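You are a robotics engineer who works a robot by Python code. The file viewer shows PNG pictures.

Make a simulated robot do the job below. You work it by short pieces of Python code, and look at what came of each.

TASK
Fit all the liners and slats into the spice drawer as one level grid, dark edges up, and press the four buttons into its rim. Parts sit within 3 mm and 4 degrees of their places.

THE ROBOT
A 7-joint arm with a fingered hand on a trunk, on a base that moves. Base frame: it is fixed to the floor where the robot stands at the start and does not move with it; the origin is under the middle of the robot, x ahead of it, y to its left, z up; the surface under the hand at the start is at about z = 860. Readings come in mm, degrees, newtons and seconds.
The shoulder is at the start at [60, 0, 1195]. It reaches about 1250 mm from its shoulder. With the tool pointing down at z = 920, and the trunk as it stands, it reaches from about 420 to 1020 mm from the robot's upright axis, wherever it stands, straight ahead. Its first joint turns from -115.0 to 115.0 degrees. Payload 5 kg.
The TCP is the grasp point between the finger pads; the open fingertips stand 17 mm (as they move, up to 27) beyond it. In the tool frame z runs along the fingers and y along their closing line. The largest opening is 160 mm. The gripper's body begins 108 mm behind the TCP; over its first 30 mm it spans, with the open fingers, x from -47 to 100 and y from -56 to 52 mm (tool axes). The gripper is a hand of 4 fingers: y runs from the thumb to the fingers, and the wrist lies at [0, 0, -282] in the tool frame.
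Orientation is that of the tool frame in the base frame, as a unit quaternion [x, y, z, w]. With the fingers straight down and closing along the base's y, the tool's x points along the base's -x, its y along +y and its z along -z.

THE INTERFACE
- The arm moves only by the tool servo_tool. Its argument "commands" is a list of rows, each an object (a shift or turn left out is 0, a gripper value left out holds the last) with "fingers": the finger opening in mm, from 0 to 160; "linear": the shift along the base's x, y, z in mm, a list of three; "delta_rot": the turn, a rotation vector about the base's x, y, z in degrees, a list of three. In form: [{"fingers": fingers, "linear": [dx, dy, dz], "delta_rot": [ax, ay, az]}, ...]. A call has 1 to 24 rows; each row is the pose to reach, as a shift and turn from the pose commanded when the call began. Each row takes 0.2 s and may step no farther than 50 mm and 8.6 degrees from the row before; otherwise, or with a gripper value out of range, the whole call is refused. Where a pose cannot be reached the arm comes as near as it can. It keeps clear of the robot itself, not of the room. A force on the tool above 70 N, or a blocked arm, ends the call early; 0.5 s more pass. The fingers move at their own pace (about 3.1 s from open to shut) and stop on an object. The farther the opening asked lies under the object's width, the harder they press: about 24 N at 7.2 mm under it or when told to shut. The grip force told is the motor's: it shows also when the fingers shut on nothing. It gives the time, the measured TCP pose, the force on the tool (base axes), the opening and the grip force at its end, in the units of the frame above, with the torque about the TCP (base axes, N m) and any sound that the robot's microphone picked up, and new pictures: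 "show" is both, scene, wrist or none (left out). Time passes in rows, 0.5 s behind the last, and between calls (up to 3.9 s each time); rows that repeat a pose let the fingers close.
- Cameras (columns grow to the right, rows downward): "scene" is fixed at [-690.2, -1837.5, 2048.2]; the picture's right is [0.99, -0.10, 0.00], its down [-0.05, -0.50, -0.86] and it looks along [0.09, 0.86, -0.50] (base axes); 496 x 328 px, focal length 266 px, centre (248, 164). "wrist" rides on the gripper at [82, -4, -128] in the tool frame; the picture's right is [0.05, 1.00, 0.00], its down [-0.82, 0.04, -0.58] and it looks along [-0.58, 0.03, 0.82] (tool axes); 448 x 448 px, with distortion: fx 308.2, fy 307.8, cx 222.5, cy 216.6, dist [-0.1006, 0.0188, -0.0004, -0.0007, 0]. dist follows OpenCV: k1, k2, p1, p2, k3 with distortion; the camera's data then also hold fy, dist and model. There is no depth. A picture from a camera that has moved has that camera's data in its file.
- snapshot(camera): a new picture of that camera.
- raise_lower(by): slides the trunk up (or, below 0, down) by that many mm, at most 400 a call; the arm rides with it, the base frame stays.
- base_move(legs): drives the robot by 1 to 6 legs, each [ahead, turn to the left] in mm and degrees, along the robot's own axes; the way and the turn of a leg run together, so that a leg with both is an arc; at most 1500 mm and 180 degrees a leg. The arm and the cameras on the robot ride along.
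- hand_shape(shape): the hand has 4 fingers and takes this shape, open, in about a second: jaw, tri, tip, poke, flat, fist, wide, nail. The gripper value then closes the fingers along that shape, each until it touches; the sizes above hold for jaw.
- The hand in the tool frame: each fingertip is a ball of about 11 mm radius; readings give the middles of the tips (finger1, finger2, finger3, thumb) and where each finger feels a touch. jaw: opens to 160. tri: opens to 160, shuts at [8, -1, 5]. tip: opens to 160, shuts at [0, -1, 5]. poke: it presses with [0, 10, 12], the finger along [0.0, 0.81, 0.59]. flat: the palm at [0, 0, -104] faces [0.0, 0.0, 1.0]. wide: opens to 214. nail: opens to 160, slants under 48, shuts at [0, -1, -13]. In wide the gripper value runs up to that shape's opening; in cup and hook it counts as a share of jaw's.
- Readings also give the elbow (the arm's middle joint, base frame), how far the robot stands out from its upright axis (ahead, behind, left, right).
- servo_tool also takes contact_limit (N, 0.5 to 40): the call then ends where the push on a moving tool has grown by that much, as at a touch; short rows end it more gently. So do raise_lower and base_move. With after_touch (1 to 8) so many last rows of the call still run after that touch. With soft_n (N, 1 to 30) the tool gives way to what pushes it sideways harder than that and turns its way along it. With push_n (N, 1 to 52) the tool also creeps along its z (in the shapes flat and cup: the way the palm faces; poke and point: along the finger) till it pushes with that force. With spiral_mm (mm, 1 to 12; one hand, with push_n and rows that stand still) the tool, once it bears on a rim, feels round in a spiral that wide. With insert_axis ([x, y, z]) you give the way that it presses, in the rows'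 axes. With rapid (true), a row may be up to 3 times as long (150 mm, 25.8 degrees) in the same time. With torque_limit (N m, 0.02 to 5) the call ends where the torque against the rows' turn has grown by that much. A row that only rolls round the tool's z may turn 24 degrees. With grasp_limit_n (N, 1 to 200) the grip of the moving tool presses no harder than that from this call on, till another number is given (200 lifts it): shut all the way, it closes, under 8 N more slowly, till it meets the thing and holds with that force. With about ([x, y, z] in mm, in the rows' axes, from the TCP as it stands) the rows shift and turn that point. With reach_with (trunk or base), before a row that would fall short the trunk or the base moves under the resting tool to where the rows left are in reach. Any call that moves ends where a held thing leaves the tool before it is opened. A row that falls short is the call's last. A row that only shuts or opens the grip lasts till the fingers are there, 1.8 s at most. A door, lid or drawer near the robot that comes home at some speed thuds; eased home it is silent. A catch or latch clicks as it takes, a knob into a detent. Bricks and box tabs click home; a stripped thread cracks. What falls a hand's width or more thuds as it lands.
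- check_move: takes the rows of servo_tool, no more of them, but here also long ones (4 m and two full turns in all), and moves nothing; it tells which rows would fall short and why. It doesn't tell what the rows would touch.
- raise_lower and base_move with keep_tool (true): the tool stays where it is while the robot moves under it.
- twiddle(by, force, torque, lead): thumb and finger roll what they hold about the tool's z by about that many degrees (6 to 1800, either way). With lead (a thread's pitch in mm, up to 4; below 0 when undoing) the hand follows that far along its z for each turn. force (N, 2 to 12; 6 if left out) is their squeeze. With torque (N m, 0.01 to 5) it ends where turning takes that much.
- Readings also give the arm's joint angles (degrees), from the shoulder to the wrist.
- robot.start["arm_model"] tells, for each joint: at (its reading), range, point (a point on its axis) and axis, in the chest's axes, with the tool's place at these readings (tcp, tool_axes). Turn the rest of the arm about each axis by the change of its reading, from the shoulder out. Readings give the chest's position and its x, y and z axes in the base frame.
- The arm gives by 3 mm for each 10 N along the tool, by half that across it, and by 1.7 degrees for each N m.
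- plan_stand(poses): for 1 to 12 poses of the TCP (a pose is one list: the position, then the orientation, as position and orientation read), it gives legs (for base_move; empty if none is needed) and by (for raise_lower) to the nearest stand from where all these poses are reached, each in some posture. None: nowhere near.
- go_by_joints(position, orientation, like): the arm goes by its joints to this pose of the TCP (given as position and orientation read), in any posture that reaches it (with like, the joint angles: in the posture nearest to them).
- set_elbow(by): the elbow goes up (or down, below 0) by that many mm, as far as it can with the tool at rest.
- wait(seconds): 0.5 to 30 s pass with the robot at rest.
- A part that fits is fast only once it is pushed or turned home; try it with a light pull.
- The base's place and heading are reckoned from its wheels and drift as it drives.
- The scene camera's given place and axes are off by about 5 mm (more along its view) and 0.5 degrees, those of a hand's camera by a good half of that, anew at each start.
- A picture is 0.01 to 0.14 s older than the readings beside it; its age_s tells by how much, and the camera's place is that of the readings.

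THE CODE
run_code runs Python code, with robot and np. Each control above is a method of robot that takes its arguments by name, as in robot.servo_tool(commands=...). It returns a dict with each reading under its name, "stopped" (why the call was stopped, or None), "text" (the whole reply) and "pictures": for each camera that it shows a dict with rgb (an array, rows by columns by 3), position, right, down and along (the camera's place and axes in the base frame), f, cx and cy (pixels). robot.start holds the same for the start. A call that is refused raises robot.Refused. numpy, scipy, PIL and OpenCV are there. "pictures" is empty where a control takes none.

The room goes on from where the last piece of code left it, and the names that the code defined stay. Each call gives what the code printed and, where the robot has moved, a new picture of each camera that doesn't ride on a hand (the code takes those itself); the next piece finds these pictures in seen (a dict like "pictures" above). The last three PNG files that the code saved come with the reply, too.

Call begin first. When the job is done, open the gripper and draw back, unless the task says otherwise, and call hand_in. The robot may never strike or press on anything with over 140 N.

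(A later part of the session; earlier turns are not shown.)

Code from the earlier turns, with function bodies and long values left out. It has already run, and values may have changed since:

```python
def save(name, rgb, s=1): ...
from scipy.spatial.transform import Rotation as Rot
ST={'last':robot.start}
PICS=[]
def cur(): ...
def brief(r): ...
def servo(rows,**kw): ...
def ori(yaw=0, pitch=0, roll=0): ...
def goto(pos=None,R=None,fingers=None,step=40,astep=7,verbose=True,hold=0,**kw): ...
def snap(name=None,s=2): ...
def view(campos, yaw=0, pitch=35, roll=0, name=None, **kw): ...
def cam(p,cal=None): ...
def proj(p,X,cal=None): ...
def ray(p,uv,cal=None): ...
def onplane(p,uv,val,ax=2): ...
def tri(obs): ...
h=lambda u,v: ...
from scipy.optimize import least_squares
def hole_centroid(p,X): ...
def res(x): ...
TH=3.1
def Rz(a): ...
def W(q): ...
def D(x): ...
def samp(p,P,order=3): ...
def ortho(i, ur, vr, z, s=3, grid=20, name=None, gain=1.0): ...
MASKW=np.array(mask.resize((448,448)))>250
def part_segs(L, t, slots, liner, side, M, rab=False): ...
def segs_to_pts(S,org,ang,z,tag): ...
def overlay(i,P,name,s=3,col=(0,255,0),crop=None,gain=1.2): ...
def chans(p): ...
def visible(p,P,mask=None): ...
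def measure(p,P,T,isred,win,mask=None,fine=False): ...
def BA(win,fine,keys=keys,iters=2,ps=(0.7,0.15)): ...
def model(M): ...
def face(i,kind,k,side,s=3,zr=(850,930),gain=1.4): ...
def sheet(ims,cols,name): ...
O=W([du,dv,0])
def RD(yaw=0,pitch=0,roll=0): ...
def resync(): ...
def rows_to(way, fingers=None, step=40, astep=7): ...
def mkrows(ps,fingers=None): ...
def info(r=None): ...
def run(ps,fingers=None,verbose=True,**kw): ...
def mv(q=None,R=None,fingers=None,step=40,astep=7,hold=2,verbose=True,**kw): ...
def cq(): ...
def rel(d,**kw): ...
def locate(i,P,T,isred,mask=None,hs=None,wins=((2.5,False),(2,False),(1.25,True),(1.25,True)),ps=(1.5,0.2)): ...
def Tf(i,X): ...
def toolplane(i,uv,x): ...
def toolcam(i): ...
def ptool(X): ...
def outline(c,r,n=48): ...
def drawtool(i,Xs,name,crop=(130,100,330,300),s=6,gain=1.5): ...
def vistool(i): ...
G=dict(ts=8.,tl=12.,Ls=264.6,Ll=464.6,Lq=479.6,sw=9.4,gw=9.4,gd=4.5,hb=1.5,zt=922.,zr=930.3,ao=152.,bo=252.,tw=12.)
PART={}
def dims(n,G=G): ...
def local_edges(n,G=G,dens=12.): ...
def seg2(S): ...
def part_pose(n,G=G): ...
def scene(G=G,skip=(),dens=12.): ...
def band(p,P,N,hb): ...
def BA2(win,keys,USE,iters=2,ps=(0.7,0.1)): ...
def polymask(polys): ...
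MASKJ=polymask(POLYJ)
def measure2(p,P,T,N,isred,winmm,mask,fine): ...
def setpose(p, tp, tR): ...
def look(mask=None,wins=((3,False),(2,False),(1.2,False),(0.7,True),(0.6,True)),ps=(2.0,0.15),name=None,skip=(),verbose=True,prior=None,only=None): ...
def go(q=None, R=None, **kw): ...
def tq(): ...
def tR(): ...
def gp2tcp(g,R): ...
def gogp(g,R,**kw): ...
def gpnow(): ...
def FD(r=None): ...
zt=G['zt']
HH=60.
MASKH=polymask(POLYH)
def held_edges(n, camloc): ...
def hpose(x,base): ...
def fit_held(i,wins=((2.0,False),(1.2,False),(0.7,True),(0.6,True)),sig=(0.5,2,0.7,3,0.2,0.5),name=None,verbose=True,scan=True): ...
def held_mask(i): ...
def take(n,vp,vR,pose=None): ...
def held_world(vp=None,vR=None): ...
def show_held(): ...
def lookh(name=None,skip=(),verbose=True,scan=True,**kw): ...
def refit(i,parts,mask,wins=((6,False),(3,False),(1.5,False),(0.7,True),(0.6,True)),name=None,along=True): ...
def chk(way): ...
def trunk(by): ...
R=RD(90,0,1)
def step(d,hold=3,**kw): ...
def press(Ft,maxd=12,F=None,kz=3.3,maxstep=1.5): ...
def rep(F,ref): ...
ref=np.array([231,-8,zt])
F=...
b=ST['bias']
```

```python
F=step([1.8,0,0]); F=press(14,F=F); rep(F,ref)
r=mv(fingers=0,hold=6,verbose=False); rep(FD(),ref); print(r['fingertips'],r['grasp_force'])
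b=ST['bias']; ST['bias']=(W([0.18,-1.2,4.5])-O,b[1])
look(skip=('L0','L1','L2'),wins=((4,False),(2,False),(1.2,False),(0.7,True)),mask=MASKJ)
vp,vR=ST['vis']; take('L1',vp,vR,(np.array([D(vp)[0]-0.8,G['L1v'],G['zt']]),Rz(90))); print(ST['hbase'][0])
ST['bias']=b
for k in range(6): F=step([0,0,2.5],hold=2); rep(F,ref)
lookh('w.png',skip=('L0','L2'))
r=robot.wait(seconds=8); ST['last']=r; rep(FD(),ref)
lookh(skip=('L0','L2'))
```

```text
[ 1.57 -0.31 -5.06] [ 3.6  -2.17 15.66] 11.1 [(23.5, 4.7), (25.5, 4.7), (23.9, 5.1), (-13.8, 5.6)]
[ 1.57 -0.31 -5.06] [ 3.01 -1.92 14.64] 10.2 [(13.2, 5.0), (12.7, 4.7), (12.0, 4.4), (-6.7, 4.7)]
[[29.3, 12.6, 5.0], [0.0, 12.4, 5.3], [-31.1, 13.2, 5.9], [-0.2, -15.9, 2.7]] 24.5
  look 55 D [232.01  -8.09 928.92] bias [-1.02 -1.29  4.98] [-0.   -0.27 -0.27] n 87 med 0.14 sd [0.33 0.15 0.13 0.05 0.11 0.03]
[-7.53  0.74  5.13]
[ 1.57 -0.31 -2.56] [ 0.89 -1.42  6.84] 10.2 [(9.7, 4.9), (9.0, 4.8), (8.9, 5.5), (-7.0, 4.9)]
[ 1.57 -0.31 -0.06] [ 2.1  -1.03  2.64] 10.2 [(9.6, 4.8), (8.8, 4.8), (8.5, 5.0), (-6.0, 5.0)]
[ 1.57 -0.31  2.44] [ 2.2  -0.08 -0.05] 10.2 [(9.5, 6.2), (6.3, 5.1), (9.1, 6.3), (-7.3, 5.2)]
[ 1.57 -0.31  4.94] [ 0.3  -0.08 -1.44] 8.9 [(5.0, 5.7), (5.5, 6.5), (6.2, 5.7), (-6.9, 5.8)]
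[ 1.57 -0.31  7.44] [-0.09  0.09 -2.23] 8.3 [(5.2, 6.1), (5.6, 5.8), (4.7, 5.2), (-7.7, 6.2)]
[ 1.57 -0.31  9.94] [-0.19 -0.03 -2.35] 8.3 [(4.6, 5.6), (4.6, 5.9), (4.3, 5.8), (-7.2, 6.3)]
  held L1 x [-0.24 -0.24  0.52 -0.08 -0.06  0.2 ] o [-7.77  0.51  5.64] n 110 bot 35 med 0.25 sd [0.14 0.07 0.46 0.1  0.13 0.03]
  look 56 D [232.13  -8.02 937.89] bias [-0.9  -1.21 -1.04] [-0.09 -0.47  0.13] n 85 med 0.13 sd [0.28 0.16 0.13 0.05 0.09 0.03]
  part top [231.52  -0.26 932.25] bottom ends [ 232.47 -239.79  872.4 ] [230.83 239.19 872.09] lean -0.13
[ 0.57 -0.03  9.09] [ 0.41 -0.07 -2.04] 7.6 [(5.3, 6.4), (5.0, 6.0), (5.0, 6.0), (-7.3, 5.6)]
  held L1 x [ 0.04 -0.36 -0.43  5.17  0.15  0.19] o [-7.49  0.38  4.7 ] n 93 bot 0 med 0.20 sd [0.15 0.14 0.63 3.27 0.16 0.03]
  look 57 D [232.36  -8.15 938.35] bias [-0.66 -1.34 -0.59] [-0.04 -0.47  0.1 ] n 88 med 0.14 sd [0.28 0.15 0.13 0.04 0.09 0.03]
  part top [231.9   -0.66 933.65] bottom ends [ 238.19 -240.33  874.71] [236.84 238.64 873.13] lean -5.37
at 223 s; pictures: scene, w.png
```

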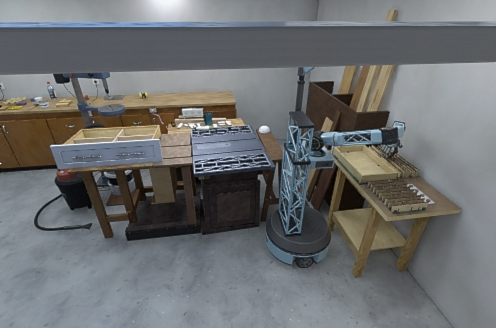

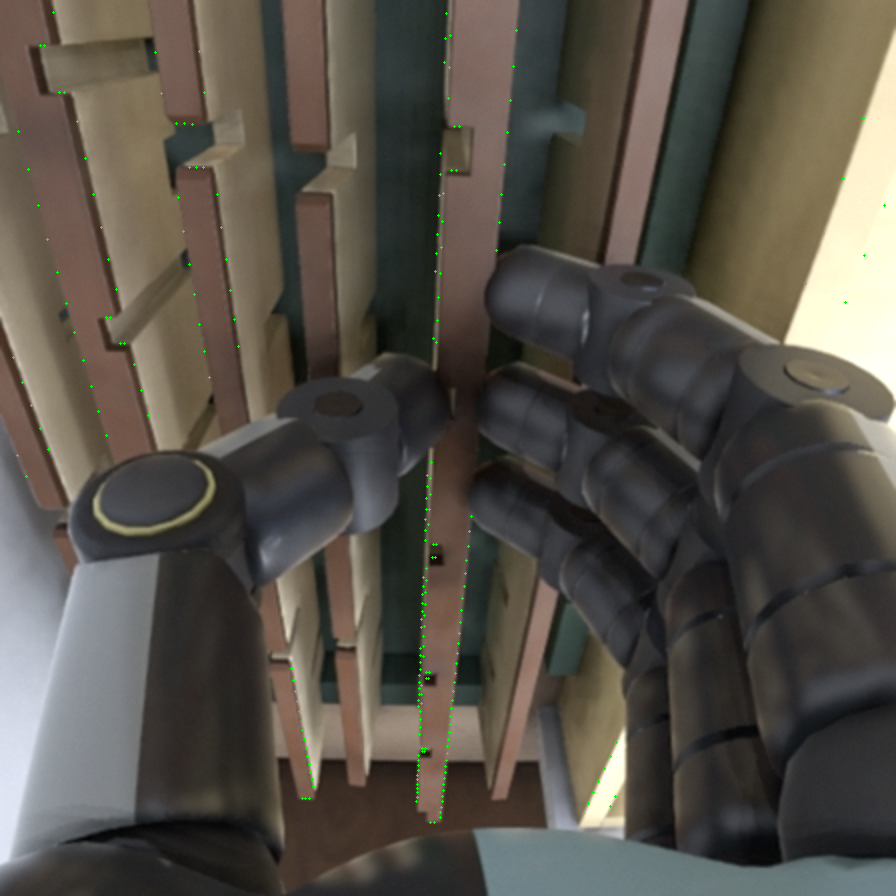

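```python
def diffpics(a,b,name,crop=(0,448,170,290),s=3):
    A=PICS[a]['rgb'][crop[0]:crop[1],crop[2]:crop[3]].astype(int);B=PICS[b]['rgb'][crop[0]:crop[1],crop[2]:crop[3]].astype(int)
    save(name,np.concatenate([A,B,np.clip(128+3*(B-A),0,255)],1),s)
diffpics(56,57,'w2.png',s=2.5)
ST['hx']=np.array([-0.1,-0.3,0.3,-0.1,0,0.2])
r=rel([0,0,15],step=3,hold=1); r=rel([0,0,60],step=10,hold=2); print(r.get('touch'))
lookh('w.png',scan=False,skip=('L0','L2'))
```

```text
t225 D [229.74  -9.31 954.3 ] err [-3.29 -2.5   0.36] [-0.08 -0.28  0.29] F [-0.53 -0.47 -1.9 ] T [-0.02  0.   -0.03] w 7.3 g 23.8 
t226 D [ 230.96   -7.07 1013.7 ] err [-2.07 -0.26 -0.24] [-0.08 -0.28  0.29] F [ 0.12  0.58 -1.81] T [-0.02 -0.02 -0.02] w 7.3 g 24.0 
[[29.3, 5.5, 5.8], [0.7, 5.6, 6.4], [-29.8, 5.6, 5.6], [-2.3, -6.5, 6.8]]
  held L1 x [-0.32 -0.41  2.02  0.75  0.09 -0.64] o [-7.85  0.33  7.14] n 93 bot 0 med 0.16 sd [0.21 0.09 0.56 1.93 0.15 0.03]
  look 58 D [ 232.48   -7.67 1013.61] bias [-0.55 -0.86 -0.32] [-0.05 -0.43  0.26] n 147 med 0.12 sd [0.44 0.28 0.2  0.06 0.1  0.03]
  part top [ 232.01    0.18 1006.47] bottom ends [ 237.82 -239.38  947.03] [228.1  239.5  945.93] lean -0.90
at 226 s; pictures: scene, w2.png, w.png
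```

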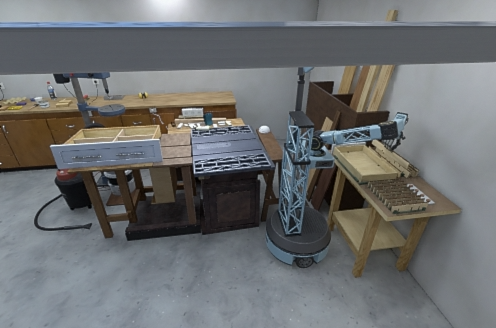

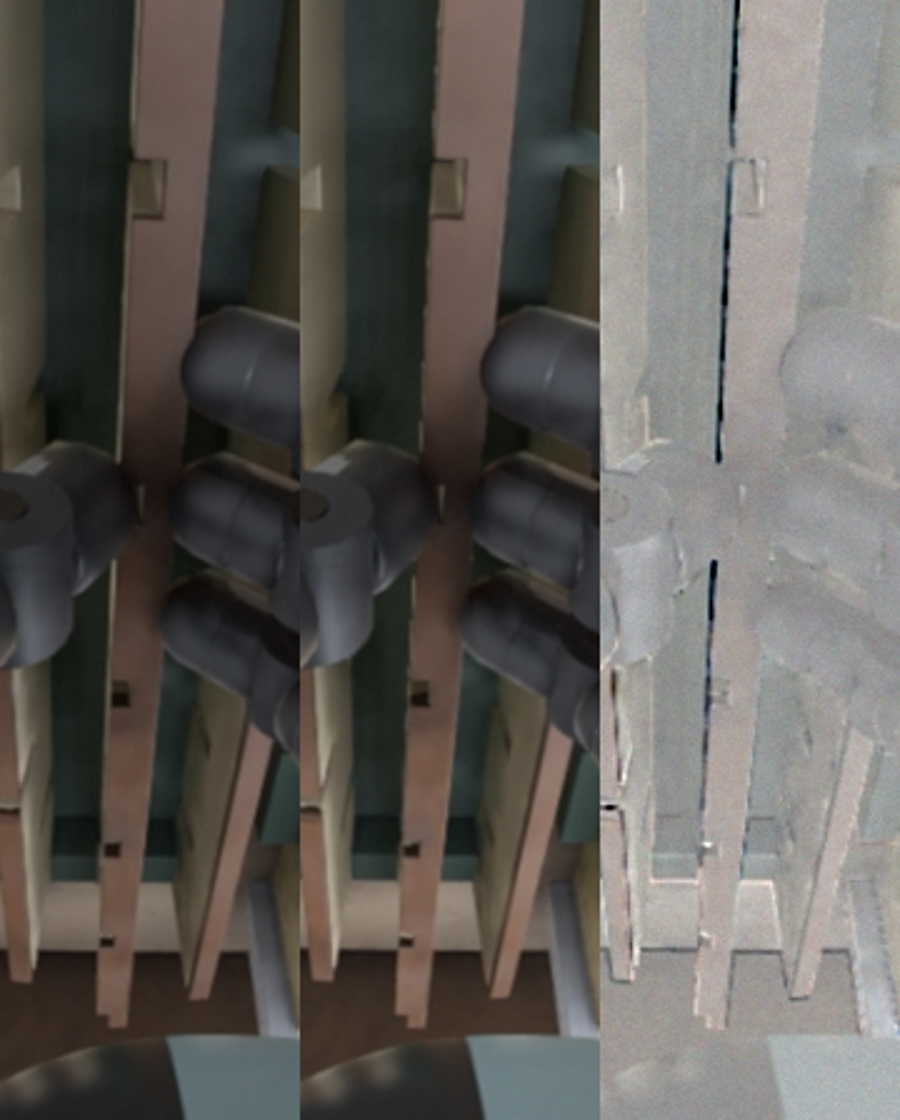

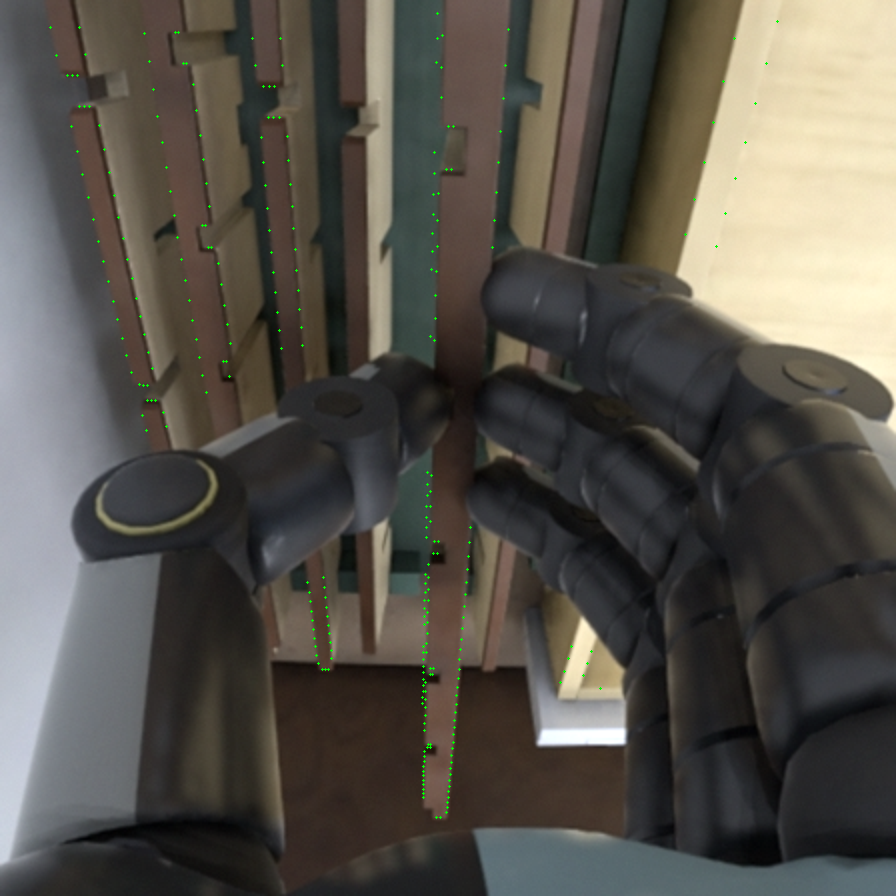

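```python
def place_pose(top,Rp,keep=None):
    # tool pose (drawer coords) that puts the held part at top/Rp (drawer frame)
    o,Rm=hpose(ST['hx'],ST['hbase']); Rt=Rz(TH)@Rp@Rm.T
    return np.array(top,float)-Rz(TH).T@Rt@o, Rot.from_matrix(Rt)
def Rpart(ang,lean=0,pitch=0): return Rz(ang)@Rot.from_euler('y',pitch,degrees=True).as_matrix()@Rot.from_euler('x',lean,degrees=True).as_matrix()
def gopart(top,Rp,**kw):
    q,R=place_pose(top,Rp); return go(q,R,**kw)
r=gopart([-65,0,1015],Rpart(100,-1),step=25,astep=2); print(r.get('touch'))
lookh('w.png',scan=False,skip=('L0','L2'),wins=((5,False),(3,False),(2,False),(1.2,False),(0.7,True)))
print(ST['last']['joint angles'],ST['last']['elbow'])
```

```text
t230 D [ -67.41   -5.93 1021.1 ] err [-4.62  0.91 -1.34] [-0.2  -0.03 -0.27] F [-0.55 -0.03 -1.8 ] T [-0.02  0.    0.01] w 7.2 g 23.6 
[[30.4, 3.5, 6.1], [-0.7, 4.0, 6.2], [-30.7, 6.2, 6.3], [-0.8, -7.2, 6.7]]
  held L1 x [-0.54 -0.95  1.61 -5.08  0.54 -0.81] o [-8.07 -0.21  6.74] n 97 bot 0 med 0.18 sd [0.19 0.08 0.58 1.45 0.19 0.02]
  look 59 D [ -64.62   -6.8  1021.95] bias [-1.83  0.04 -0.5 ] [-0.19 -0.21 -0.25] n 34 med 0.24 sd [1.81 1.46 1.21 0.2  0.36 0.11]
  part top [ -65.73    1.2  1015.2 ] bottom ends [ -30.55 -236.27  957.51] [-111.19  235.86  953.37] lean 5.07
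[65.3, 60.9, 101.3, 138.0, -61.3, 76.2, -119.8] [276.4, -375.1, 1397.9]
at 230 s; pictures: scene, w.png
```

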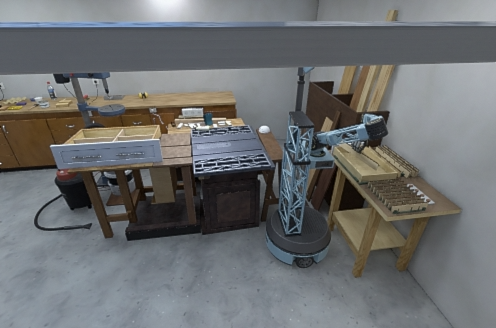

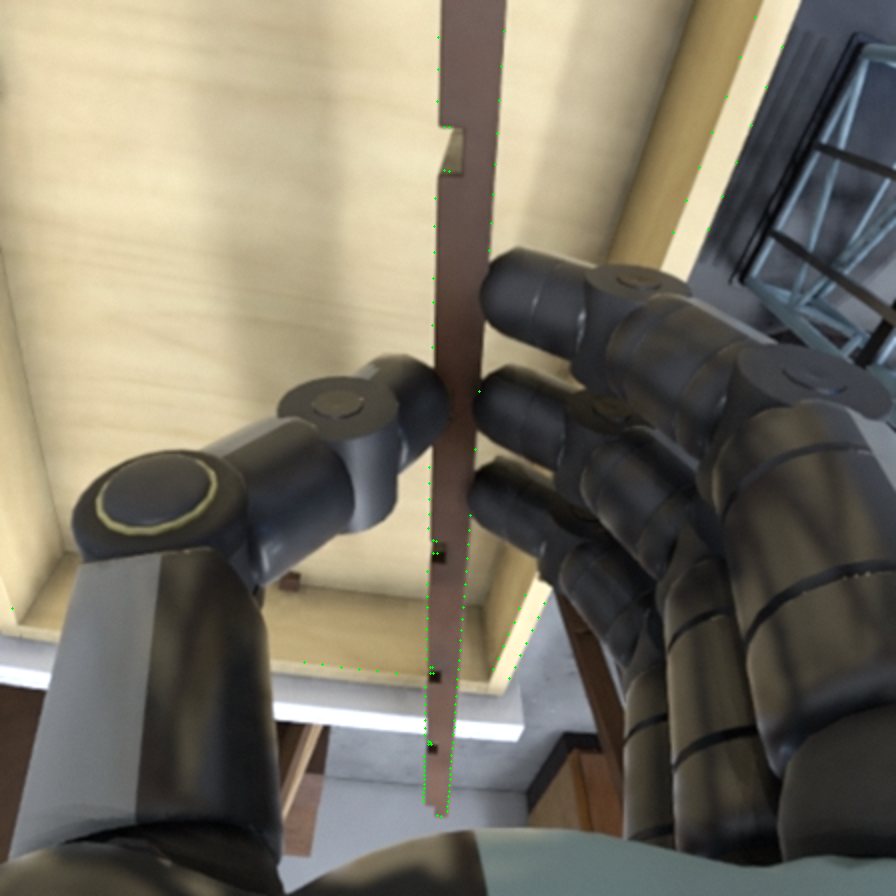

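```python
def trunk(by,**kw):
    z0=ST['last']['chest position'][2]; r=robot.raise_lower(by=by,**kw); ST['last']=r; dz=r['chest position'][2]-z0
    ST['cmd']=(ST['cmd'][0]+[0,0,by if abs(dz-by)<3 else dz],ST['cmd'][1]); print('trunk',r['chest position'][2],[l for l in r['text'].split('\n') if 'reach' in l]); info(); return r
ST['hx'][4]=0.2
rel([0,-0.8,0],hold=0,verbose=False)
r=trunk(-65,contact_limit=4); print(r.get('touch'))
lookh('w.png',scan=False,skip=('L0','L2'))
print(chk([(D(W([-134,-8,940])-ST['bias'][0]),RD(90,0,1))]).split('\n')[0])
```

```text
trunk 1085.6 []
t235 D [-67.39  -7.34 957.3 ] err [-4.6   0.3  -3.44] [-0.19 -0.03  0.15] F [ 0.35 -0.92 -2.  ] T [ 0.01 -0.01  0.04] w 7.2 g 24.4 
[[30.1, 4.6, 5.6], [0.1, 5.3, 6.6], [-31.4, 5.7, 7.1], [-1.4, -7.7, 7.8]]
  held L1 x [-0.76 -0.75  2.71 -0.03  0.2  -0.88] o [-8.29 -0.    7.83] n 98 bot 0 med 0.25 sd [0.18 0.05 0.44 2.36 0.14 0.03]
  look 60 D [-61.74  -7.78 960.45] bias [ 1.05 -0.14 -0.29] [-0.13 -0.22  0.24] n 30 med 0.13 sd [1.1  2.   1.51 0.16 0.15 0.12]
  part top [-63.17   0.39 952.63] bottom ends [ -20.64 -235.45  893.27] [-105.65  235.93  891.99] lean -0.00
would fall short: row 1 (row 1: joint 4 at its end (1 is at the shoulder); short by 7.0 mm and 1.0 degrees; the last pose is in reach with the trunk moved by -50.0 mm; with reach_with the robot looks for a place from which the rows are in reach)
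at 235 s; pictures: scene, w.png
```

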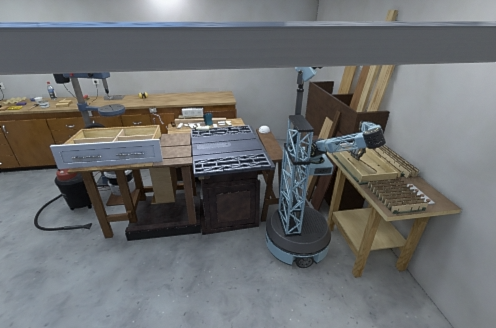

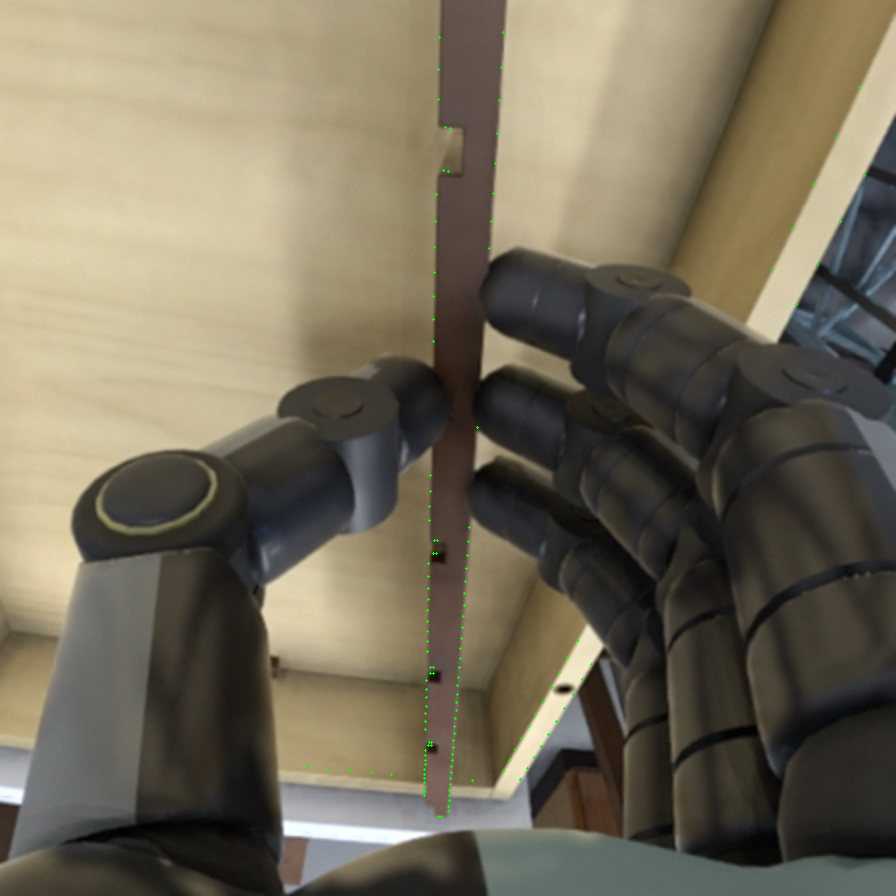

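```python
print('front',D(tri([(18,h(167,523)),(19,h(156,360)),(6,h(589,522)),(4,h(780,495))])[0]),D(tri([(18,h(207,526)),(19,h(193,361)),(6,h(555,523)),(4,h(757,495))])[0]))
p=PICS[60]
t=np.linspace(0,1,60)[:,None]
def seg(a,b): return np.array(a,float)+t*(np.array(b,float)-np.array(a,float))
Q=np.concatenate([seg([-140,240,930.4],[140,240,930.4]),seg([-152,252,930.4],[152,252,930.4]),seg([-140,240,870],[140,240,870]),seg([-140,-240,870],[-140,240,870]),seg([-140,-240,930.4],[-140,240,930.4]),seg([-152,-240,930.4],[-152,252,930.4]),np.array([[-146,140,930.4]])])
overlay(60,W(Q),'w.png',5,crop=(130,280,330,430),gain=1.1)
```

```text
front [163.77 270.36 949.15] [163.54 252.97 950.09]
at 235 s; pictures: w.png
```

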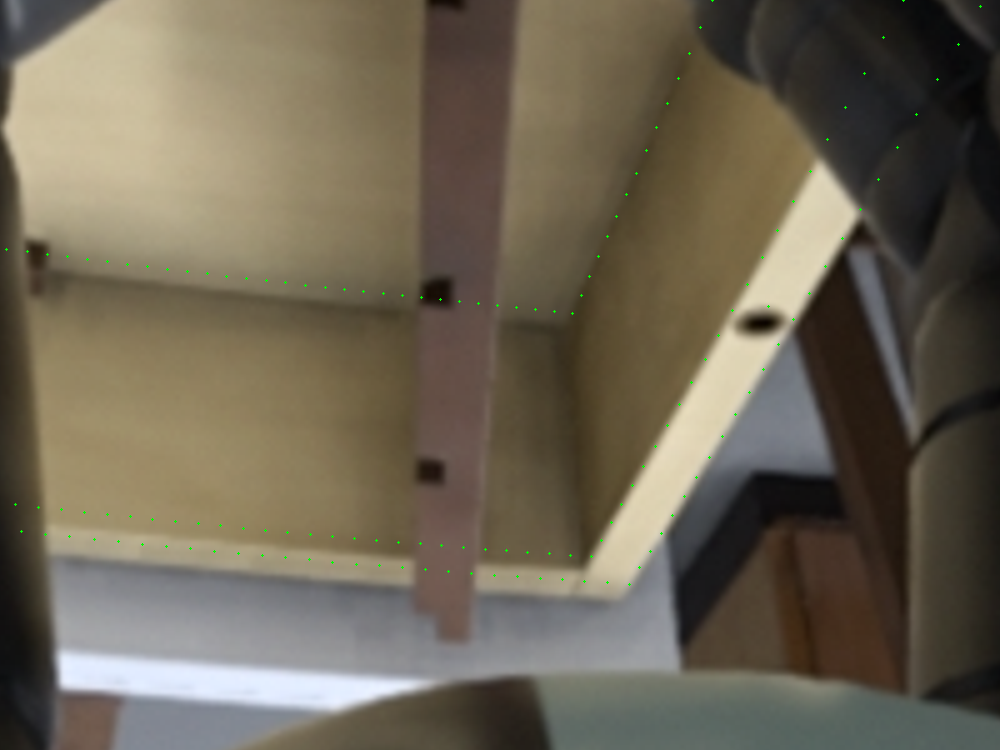

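```python
ZF=870.3
def boxes(skip=()):
    B=[]; I=np.eye(3)
    for sg in(-1,1):
        B.append((np.array([sg*146,0,895.2]),I,np.array([6,252,35.2]))); B.append((np.array([0,sg*246,895.2]),I,np.array([140,6,35.2])))
    B.append((np.array([0,261.2,905]),I,np.array([164,9.2,45])))
    for n in PART:
        if PART[n]['where']=='hand': continue
        o,Rm=part_pose(n); L,t,_=dims(n); B.append((o+Rm@[0,0,-HH/2],Rm,np.array([L/2,t/2,HH/2])))
    return B
def unoccluded(C,P,eps=0.6):
    C=D(C); P=D(P); ok=np.ones(len(P),bool)
    for c,Rm,hs in boxes():
        a=(C-c)@Rm; d=(P-C)@Rm; d=np.where(np.abs(d)<1e-9,1e-9,d); hh=hs-eps
        t1=(-hh-a)/d; t2=(hh-a)/d; tn=np.minimum(t1,t2).max(1); tf=np.maximum(t1,t2).min(1)
        ok&=~((tn<tf)&(tn<1-5/np.linalg.norm(d,axis=1))&(tf>0))
    return ok
def extra_edges():
    P=[];T=[]
    def add(a,b,n):
        a=np.array(a,float);b=np.array(b,float); f=(np.arange(n)+.5)/n; P.append(a+f[:,None]*(b-a)); T.append(np.tile((b-a)/np.linalg.norm(b-a),(n,1)))
    add([-160,252.3,950],[160,252.3,950],30); add([-160,270.3,949.6],[160,270.3,949.6],30)
    add([-138,252,930.4],[138,252,930.4],24)
    for sg in(-1,1):
        add([sg*140,-235,930.4],[sg*140,235,930.4],50); add([sg*152,-245,930.4],[sg*152,245,930.4],50)
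        add([-136,sg*240,930.4],[136,sg*240,930.4],24)
    add([-146,-252,930.4],[146,-252,930.4],24)
    for u in(-146,146):
        for v in(-148,140):
            if (u,v) in ST.get('plugged',[]): continue
            for a in np.arange(8)*np.pi/4: P.append(np.array([[u+4.25*np.cos(a),v+4.25*np.sin(a),930.4]])); T.append(np.array([[-np.sin(a),np.cos(a),0]]))
    return W(np.concatenate(P)),np.concatenate(T)@Rz(TH).T
def scene_for(p,skip=(),dens=8.):
    P,T,N,tags,hs=scene(skip=skip,dens=dens); k=tags!='D'; P,T,N,tags=P[k],T[k],N[k],tags[k]
    P=band(p,P,N,G['hb'])
    # band edges hidden inside a joint or against a wall are left to the occlusion test
    P2,T2=extra_edges(); P=np.r_[P,P2]; T=np.r_[T,T2]; N=np.r_[N,np.zeros_like(P2)]; tags=np.r_[tags,['D']*len(P2)]
    ok=unoccluded(cam(p)[0],P)
    return P[ok],T[ok],N[ok],tags[ok]
ST['fix']=PICS[58]['fix'].copy()
def locate2(i,mask,wins=((3.5,False),(2,False),(1.2,False),(0.7,True),(0.6,True)),ps=(1.5,0.15),skip=(),verbose=True,only=None):
    p=PICS[i]; c,Rc=p['cmd']; p['fix']=ST['fix'].copy(); x0=p['fix'].copy()
    P,T,N,tags=scene_for(p,skip); isred=tags!='D'
    if only is not None: k=np.isin(tags,only); P,T,N,isred=P[k],T[k],N[k],isred[k]
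    for win,fine in wins:
        idx,uv,n,w=measure2(p,P,T,N,isred,win,mask,fine)
        def rs(x):
            p['fix']=x
            return np.concatenate([((proj(p,P[idx])-uv)*n).sum(1)*w/0.5,(x-x0)/np.array([ps[0]]*3+[ps[1]]*3)])
        s=least_squares(rs,p['fix'].copy(),loss=lambda z:robust(z,len(idx)),f_scale=1.5); p['fix']=s.x
    sd=np.sqrt(np.diag(np.linalg.inv(s.jac.T@s.jac)))
    vp,vR=vistool(i); ST['bias']=(vp-c,vR*Rc.inv()); ST['vis']=(vp,vR); ST['pic']=i; ST['fix']=0.5*(ST['fix']+p['fix'])
    if verbose: print('  look',i,'D',D(vp),'bias',(vp-c)@Rz(TH),ST['bias'][1].as_rotvec(degrees=True)@Rz(TH),'fix',p['fix'],'n',len(idx),'med %.2f'%(np.median(np.abs(s.fun))*.5),'sd',sd)
    return P[visible(p,P,mask)[0]]
def robust(z,n):
    r=np.stack([np.log1p(z),1/(1+z),-1/(1+z)**2]); r[0,n:]=z[n:]; r[1,n:]=1; r[2,n:]=0; return r
def look(mask=None,name=None,**kw):
    i=snap(); PICS[i]['cmd']=ST['cmd']; Q=locate2(i,MASKJ if mask is None else mask,**kw)
    if name: overlay(i,Q,name,2)
    return D(ST['vis'][0]),ST['vis'][1]
def lookh(name=None,verbose=True,scan=False,sig=None,**kw):
    i=snap(); p=PICS[i]; p['cmd']=ST['cmd']; p['fix']=ST['fix'].copy()
    fit_held(i,verbose=verbose,scan=scan,**({'sig':sig} if sig else {})); Q=locate2(i,held_mask(i),verbose=verbose,**kw)
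    if verbose: show_held()
    if name:
        o,Rm=held_world(); P,T,N,kind=held_edges(ST['held'],(D(cam(p)[0])-o)@Rm); Qh=W(P@Rm.T+o); Qh=Qh[visible(p,Qh,MASKH)[0]]
        overlay(i,np.r_[Qh,Q],name,2)
    return held_world()
# keep the roll of the held liner at its estimate, as its side is not seen
o,Rm=ST['hbase']; ST['hbase']=(o+[0,0,2.],Rot.from_euler('x',-4,degrees=True).as_matrix()@Rm); ST['hx']=np.array([-0.3,-0.8,0,0,0.2,-0.85])
lookh('w.png',sig=(0.5,2,0.7,0.1,0.2,1))
```

```text
held L1 x [-0.76 -0.77  0.45 -0.    0.28 -0.88] o [-8.29 -0.03  7.57] n 99 bot 0 med 0.26 sd [0.17 0.04 0.4  0.1  0.13 0.03]
  look 61 D [-63.84  -7.93 957.15] bias [-1.05 -0.29 -3.59] [-0.2  -0.25  0.29] fix [ 2.15 -0.79  0.52  0.   -0.11  0.09] n 68 med 0.13 sd [0.68 0.96 0.78 0.1  0.12 0.07]
  part top [-65.25   0.24 949.58] bottom ends [ -26.53 -236.43  890.91] [-112.01  234.86  888.53] lean 3.95
at 235 s; pictures: w.png
```

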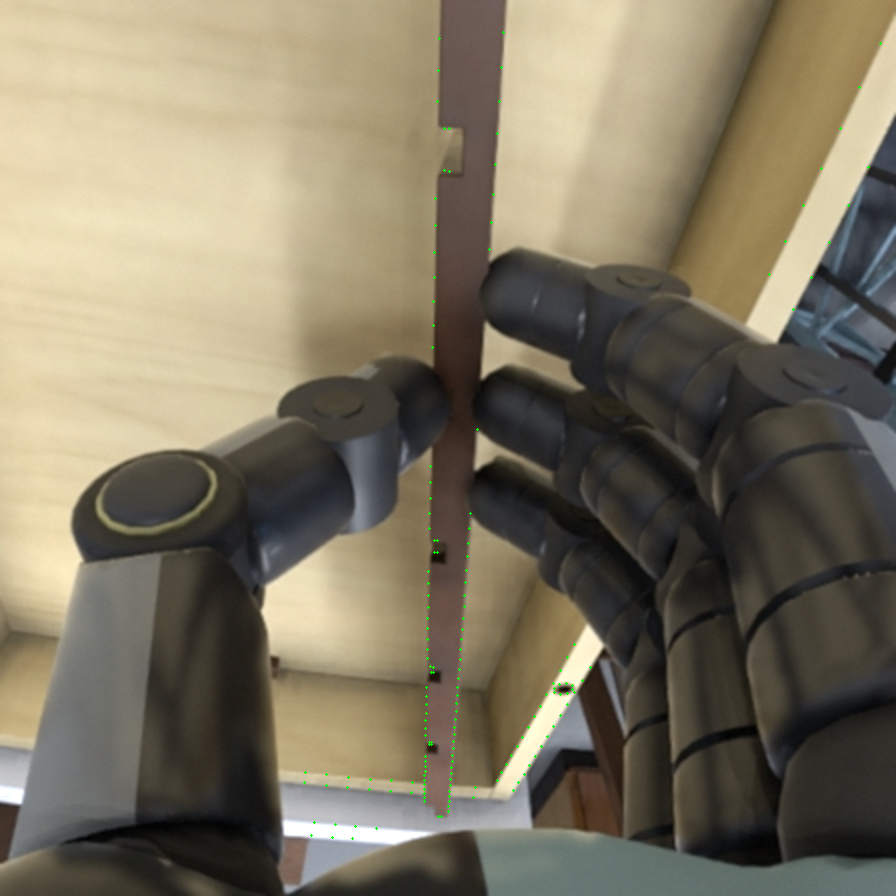

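```python
def FT(r=None):
    r=r or ST['last']; return np.array(r['ft_torque'])@Rz(TH)
trunk(-5)
for ang,u in [(97,-72),(95,-78),(93,-84),(91.5,-90),(90,-95)]:
    r=gopart([u,0,943],Rpart(ang,5),verbose=False,hold=3); F=FD(); print(ang,F,FT(),r['grip_width'],r['touch'][3],r['stopped'])
    if np.hypot(F[0],F[1])>3: break
lookh('w.png',sig=(0.5,2,0.7,0.1,0.2,1)); print(ST['last']['joint angles'])
```

```text
trunk 1077.7 []
t235 D [-66.26  -8.6  951.4 ] err [-3.47 -0.96 -4.34] [-0.11 -0.11  0.14] F [ 0.33  0.48 -1.2 ] T [-0.04  0.01 -0.01] w 7.1 g 23.8 
97 [-0.11  0.09 -1.95] [-0.01 -0.01 -0.01] 7.1 [-1.5, -6.9, 6.1] None
95 [-0.09 -0.18 -1.51] [ 0.02 -0.01  0.  ] 7.0 [-0.5, -7.3, 5.6] None
93 [-0.27  0.4  -1.84] [ 0.06 -0.01  0.  ] 7.1 [-1.1, -6.2, 7.2] None
Traceback (most recent call last):
  File "code46", line 6, in <module>
    r=gopart([u,0,943],Rpart(ang,5),verbose=False,hold=3); F=FD(); print(ang,F,FT(),r['grip_width'],r['touch'][3],r['stopped'])
                                                                                                    ~^^^^^^^^^
KeyError: 'touch'
at 239 s; pictures: scene
```

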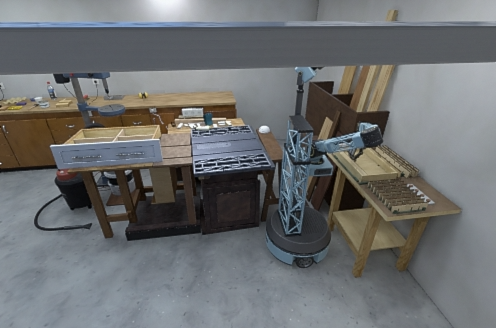

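```python
print(ST['last']['text']); print(ST['last']['stopped']); snap('w.png')
```

```text
t: 239.1
position: [424.2, 39.6, 951.5]
orientation: [0.727, -0.686, -0.014, 0.012]
contact_force: [-0.2, 0.2, 0.1]
mean force: [-0.09, 0.08, -0.1]
ft_torque: [-0.02, 0.03, 0.04]
grip_width: 0.0
grasp_force: 10.0
shape: jaw
fingertips: [[30.0, 6.2, 7.3], [0.2, 11.8, 7.7], [-29.5, 7.2, 6.4], [-0.4, -9.3, 4.0]]
joint angles: [67.6, 59.2, 102.2, 140.4, -58.8, 74.3, -111.9]
elbow: [258.5, -376.9, 1338.9]
joints allow a turn about the tool's z of: [230.0, -70.0]
trunk travel left (down, up): [-433.0, 557.0]
robot x, y, heading: [1.1, 0.4, 0.1]
stands out: [496.0, 310.0, 350.0, 467.0]
chest position: [-0.0, -0.0, 1077.8]
chest axes: [[1.0, 0.0, 0.0], [0.0, 1.0, 0.0001], [0.0, -0.0001, 1.0]]
stopped in row 4: the held thing left the tool; the commanded pose is now the measured one
stopped in row 4: the held thing left the tool; the commanded pose is now the measured one
at 241 s; pictures: w.png
```

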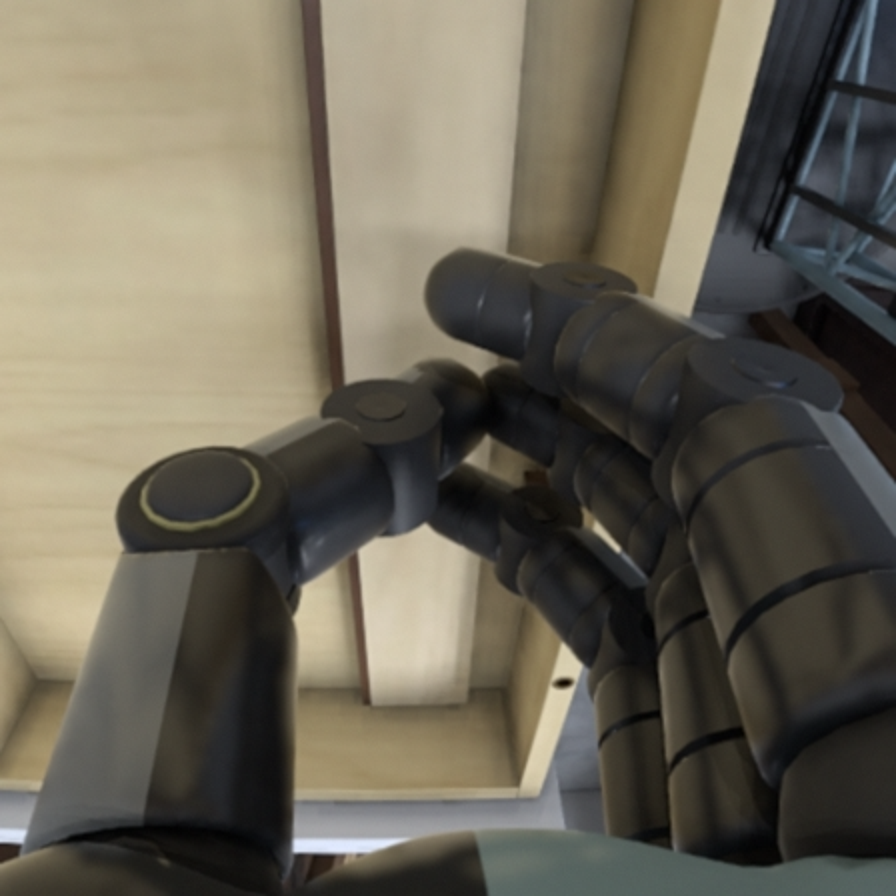

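```python
ST['held']=None; PART['L1']['where']='hand'   # not in the static model for now
resync(); ST['bias']=(W([1.5,0,0])-O,Rot.identity())
rel([20,0,40],fingers=30,hold=0,verbose=False)
trunk(60)
go([-20,0,1100],RD(0),fingers=130,hold=0,verbose=False)
go([-20,0,1100],RD(-90,15,-10),hold=4)
MASK130=MASKW&polymask([[(0,300),(260,330),(260,896),(0,896)],[(896,230),(690,230),(690,896),(896,896)]])
look(mask=MASK130,name='w.png',skip=('L0','L2'),wins=((5,False),(3,False),(2,False),(1.2,False),(0.7,True)))
ortho(ST['pic'],(-160,0),(-260,200),882.3,2.5,name='w2.png')
print(ST['last']['joint angles'],ST['last']['elbow'])
for n,uv,x in [('f1 tip',(725,305),30),('f1 dip',(835,305),41),('f2 tip',(690,415),0),('f2 dip',(785,435),11),('th tip',(215,395),0),('th j',(160,405),12),('th j2',(20,530),14)]:
    print(n,toolplane(46,h(*uv),x))
```

```text
trunk 1137.5 []
t246 D [ -72.58   -8.96 1050.5 ] err [ 0.64 -1.72 -1.  ] [0.   0.16 0.  ] F [ 0.79 -0.24  0.  ] T [ 0.02  0.01 -0.01] w 30.0 g 0.1 
t252 D [ -20.94   -0.24 1100.2 ] err [ 0.56 -0.24  0.2 ] [-0.28 -0.01  0.03] F [-0.05  0.    0.02] T [ 0.04 -0.01 -0.01] w 129.9 g 0.0 
  look 63 D [ -20.15   -0.42 1100.05] bias [ 1.35 -0.42  0.05] [-0.38 -0.02  0.01] fix [ 1.29  1.25  0.31 -0.12 -0.11  0.12] n 290 med 0.13 sd [0.5  0.41 0.47 0.05 0.06 0.03]
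[66.6, 21.0, 75.4, 122.2, -5.4, 61.2, 8.0] [174.0, -154.2, 1601.9]
f1 tip [30.   60.4   5.13]
f1 dip [ 41.    70.83 -18.36]
f2 tip [ 0.   59.58  3.73]
f2 dip [ 11.    70.51 -20.07]
th tip [  0.   -61.88   3.77]
th j [ 12.   -64.32 -19.97]
th j2 [ 14.   -71.43 -60.41]
at 252 s; pictures: scene, w.png, w2.png
```

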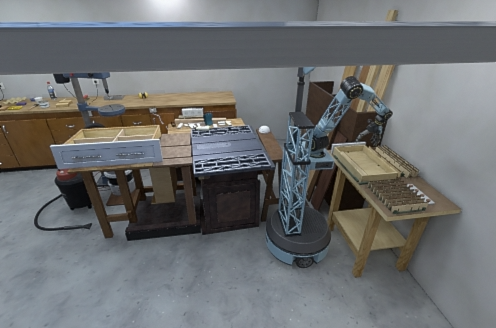

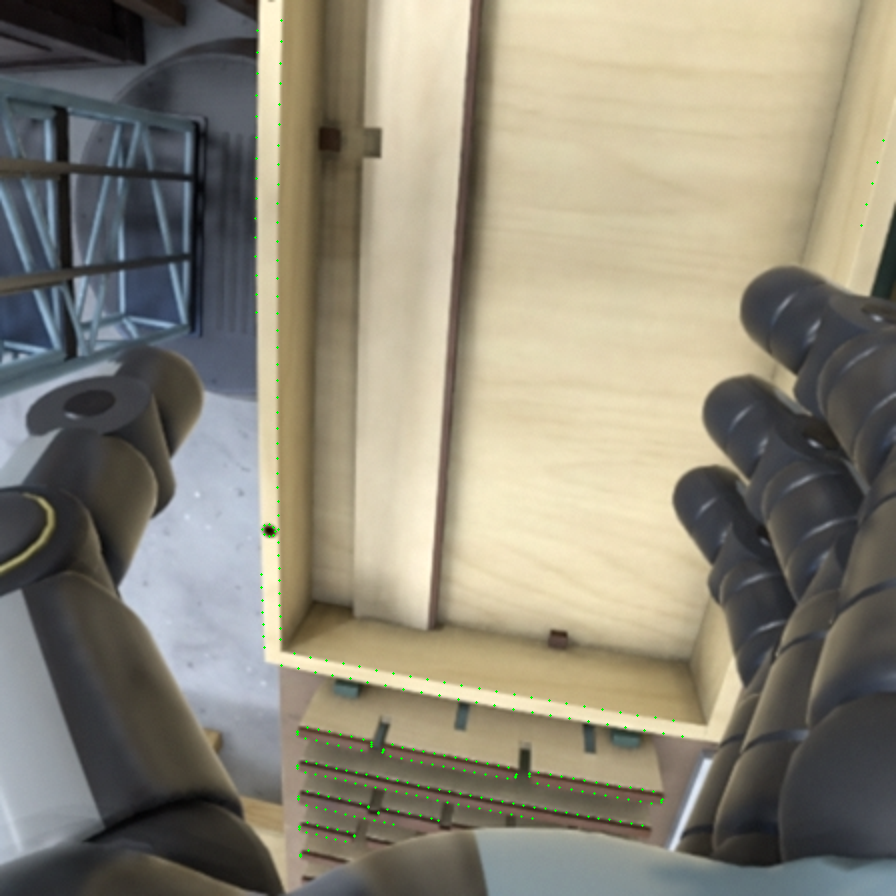

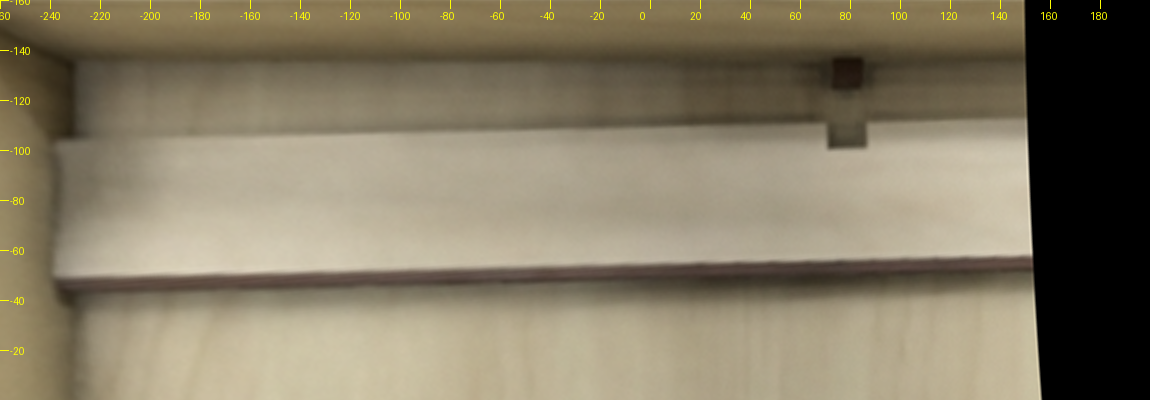

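```python
print(ST['last']['fingertips'])
FP=np.array([0,76.3,6.])
def gofp(g,R,**kw): return go(np.array(g,float)-R.apply(FP)@Rz(TH),R,**kw)
def fpnow(): return tq()+tR().apply(FP)@Rz(TH)
Rf=RD(-90,0,-27)
def chkfp(gs,R): return chk([(np.array(g,float)-R.apply(FP)@Rz(TH),R) for g in gs])
print(chkfp([[-25,-60,980],[-25,-60,881],[-68,0,881],[-90,0,925],[-120,0,940]],Rf))
gofp([-25,-60,960],Rf); look(mask=MASK130,skip=('L0','L2'))
gofp([-28,-60,900],Rf); look(mask=MASK130,skip=('L0','L2'),name='w.png'); print(fpnow(),ST['last']['joint angles'],ST['last']['elbow'],ST['last']['stands out'])
save('s.png',robot.snapshot(camera='scene')['pictures']['scene']['rgb'][60:200,310:430],7)
```

```text
[[30.3, 75.9, 6.1], [1.0, 75.3, 6.6], [-30.0, 74.6, 7.0], [-0.4, -78.2, 4.1]]
every row is in reach
fingertips at the last pose, as now bent (base frame): [[395.0, 74.0, 940.0], [396.0, 44.0, 940.0], [397.0, 14.0, 940.0], [261.0, 37.0, 1012.0]]
t254 D [-91.06 -61.64 999.2 ] err [ 0.55 -2.06 -0.74] [-0.43  0.06 -0.16] F [-0.3  -0.96 -0.53] T [ 0.01 -0.01  0.  ] w 129.9 g 0.0 
  look 64 D [-90.93 -60.11 999.61] bias [ 0.68 -0.54 -0.33] [-0.34  0.16 -0.08] fix [ 1.99  2.25 -0.5  -0.1  -0.01  0.06] n 200 med 0.13 sd [0.55 0.48 0.68 0.07 0.08 0.05]
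t255 D [-94.39 -60.25 939.1 ] err [-0.45 -0.79 -1.22] [-0.36  0.4  -0.17] F [ 0.52  0.29 -0.71] T [ 0.01 -0.02  0.01] w 131.2 g 0.0 
  look 65 D [-94.14 -57.79 940.19] bias [-0.2   1.67 -0.13] [-0.32  0.41  0.01] fix [ 1.77  2.49  0.57 -0.17  0.07  0.13] n 91 med 0.21 sd [0.61 0.75 0.65 0.08 0.11 0.07]
[-29.06 -57.67 899.91] [44.5, 34.8, 52.3, 128.5, -27.5, 61.4, 26.2] [300.7, -190.4, 1531.6] [621.0, 310.0, 350.0, 350.0]
at 255 s; pictures: scene, w.png, s.png
```

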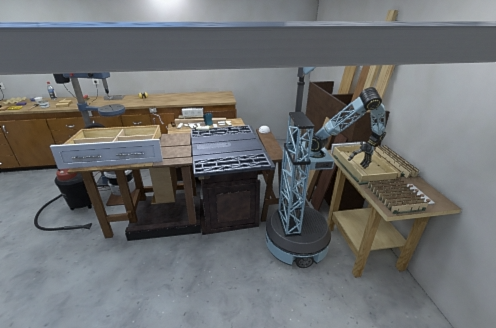

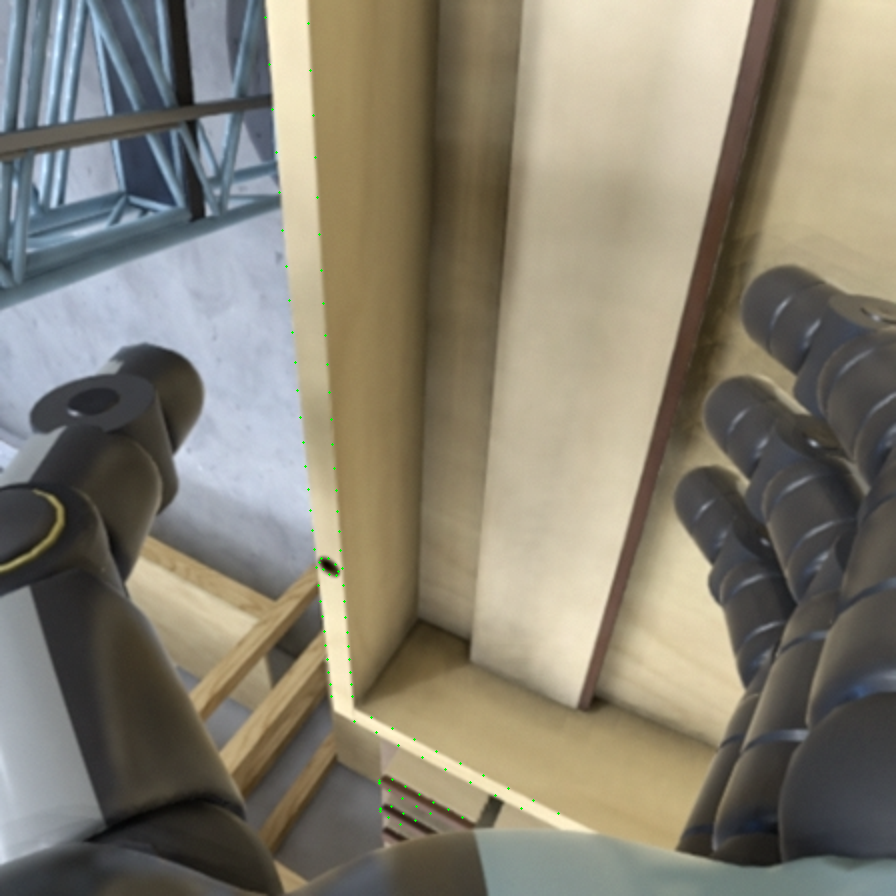

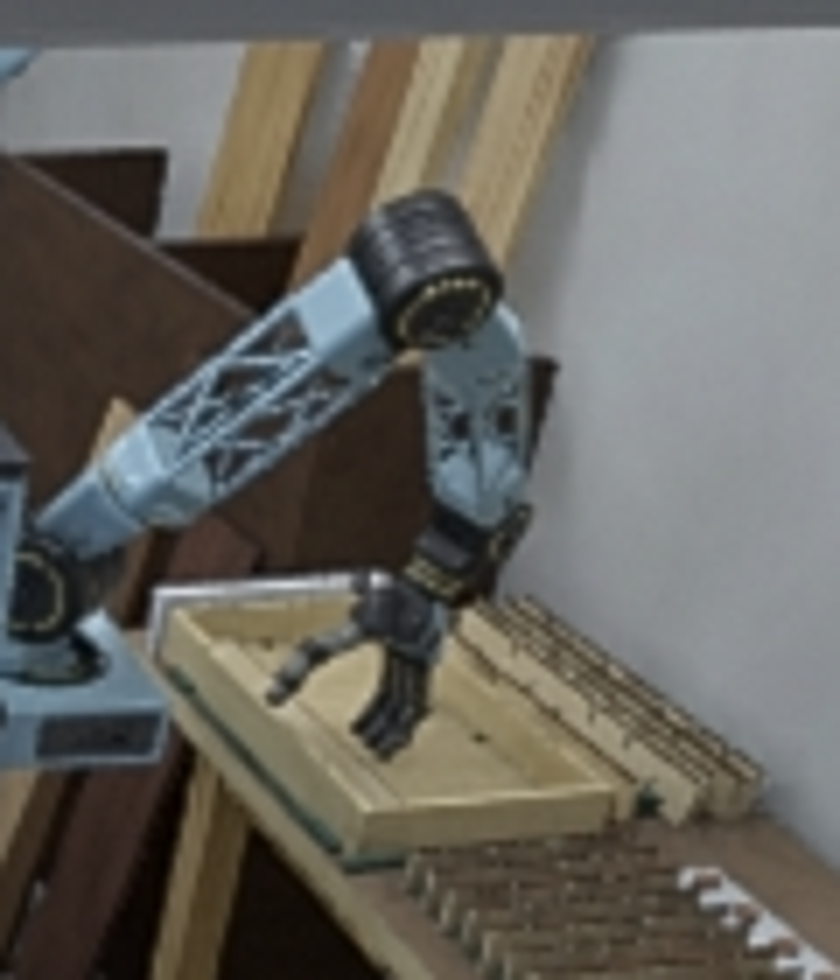

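```python
gofp([-29,-60,886],Rf,verbose=False)
for k in range(12):
    F=step([0,0,-0.8]); 
    if F[2]>1.2: break
print(fpnow(),F,ST['last'].get('touch'))
F=step([0,0,0.9]); print(fpnow(),F)
for k in range(14):
    F=step([-2,0,0],hold=2); print(fpnow(),F,FT(),[None if t is None else t[1:] for t in ST['last'].get('touch',[])])
    if F[0]>6: break
look(mask=MASK130,skip=('L0','L2'),name='w.png')
```

```text
[-29.  -60.  884.4] [-0.13  0.27  1.28] [[29.2, 81.6, 17.3], None, None, None]
[-29.  -60.  885.3] [ 0.17 -0.1  -0.07]
[-31.  -60.  885.3] [-0.35  0.16 -0.06] [ 0.    0.01 -0.01] []
[-33.  -60.  885.3] [-0.01  0.24 -0.38] [0.01 0.03 0.03] []
[-35.  -60.  885.3] [-0.07 -0.32 -0.13] [-0.01 -0.03 -0.02] []
[-37.  -60.  885.3] [0.29 0.32 0.25] [0.   0.   0.01] []
[-39.  -60.  885.3] [-0.08  0.25  0.03] [ 0.02 -0.01 -0.03] []
[-41.  -60.  885.3] [ 0.4   0.04 -0.11] [-0.01 -0.03 -0.03] [None, None, [68.6, 12.2], None]
[-43.  -60.  885.3] [0.61 0.17 0.41] [-0.   -0.04  0.01] [None, None, [66.5, 11.9], None]
[-45.  -60.  885.3] [0.92 0.13 0.05] [-0.   -0.03 -0.06] [None, None, [67.2, 11.8], None]
[-47.  -60.  885.3] [ 0.5  -0.17  0.02] [ 0.02 -0.03 -0.01] [[66.8, 11.8], None, [67.1, 12.0], None]
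[-49.  -60.  885.3] [ 0.29 -0.01 -0.11] [-0.01 -0.01 -0.03] [[67.3, 11.7], None, None, None]
[-51.  -60.  885.3] [ 0.3  -0.13 -0.18] [-0.03 -0.05  0.  ] [[68.5, 11.7], None, None, None]
[-53.  -60.  885.3] [ 1.15 -0.41 -0.58] [ 0.01 -0.07 -0.03] [[67.9, 11.6], None, None, None]
[-55.  -60.  885.3] [1.84 0.22 0.69] [ 0.03 -0.07 -0.03] [[68.9, 11.9], [68.5, 12.4], None, None]
[-57.  -60.  885.3] [ 1.99 -0.42 -0.08] [-0.   -0.09 -0.08] [[68.0, 12.4], [67.4, 13.1], None, None]
  look 66 D [-119.97  -60.34  926.29] bias [2.09 1.32 0.88] [-0.24  0.05 -0.12] fix [1.99 2.49 0.86 0.07 0.14 0.01] n 70 med 0.25 sd [0.49 0.81 0.68 0.1  0.14 0.07]
at 269 s; pictures: scene, w.png
```

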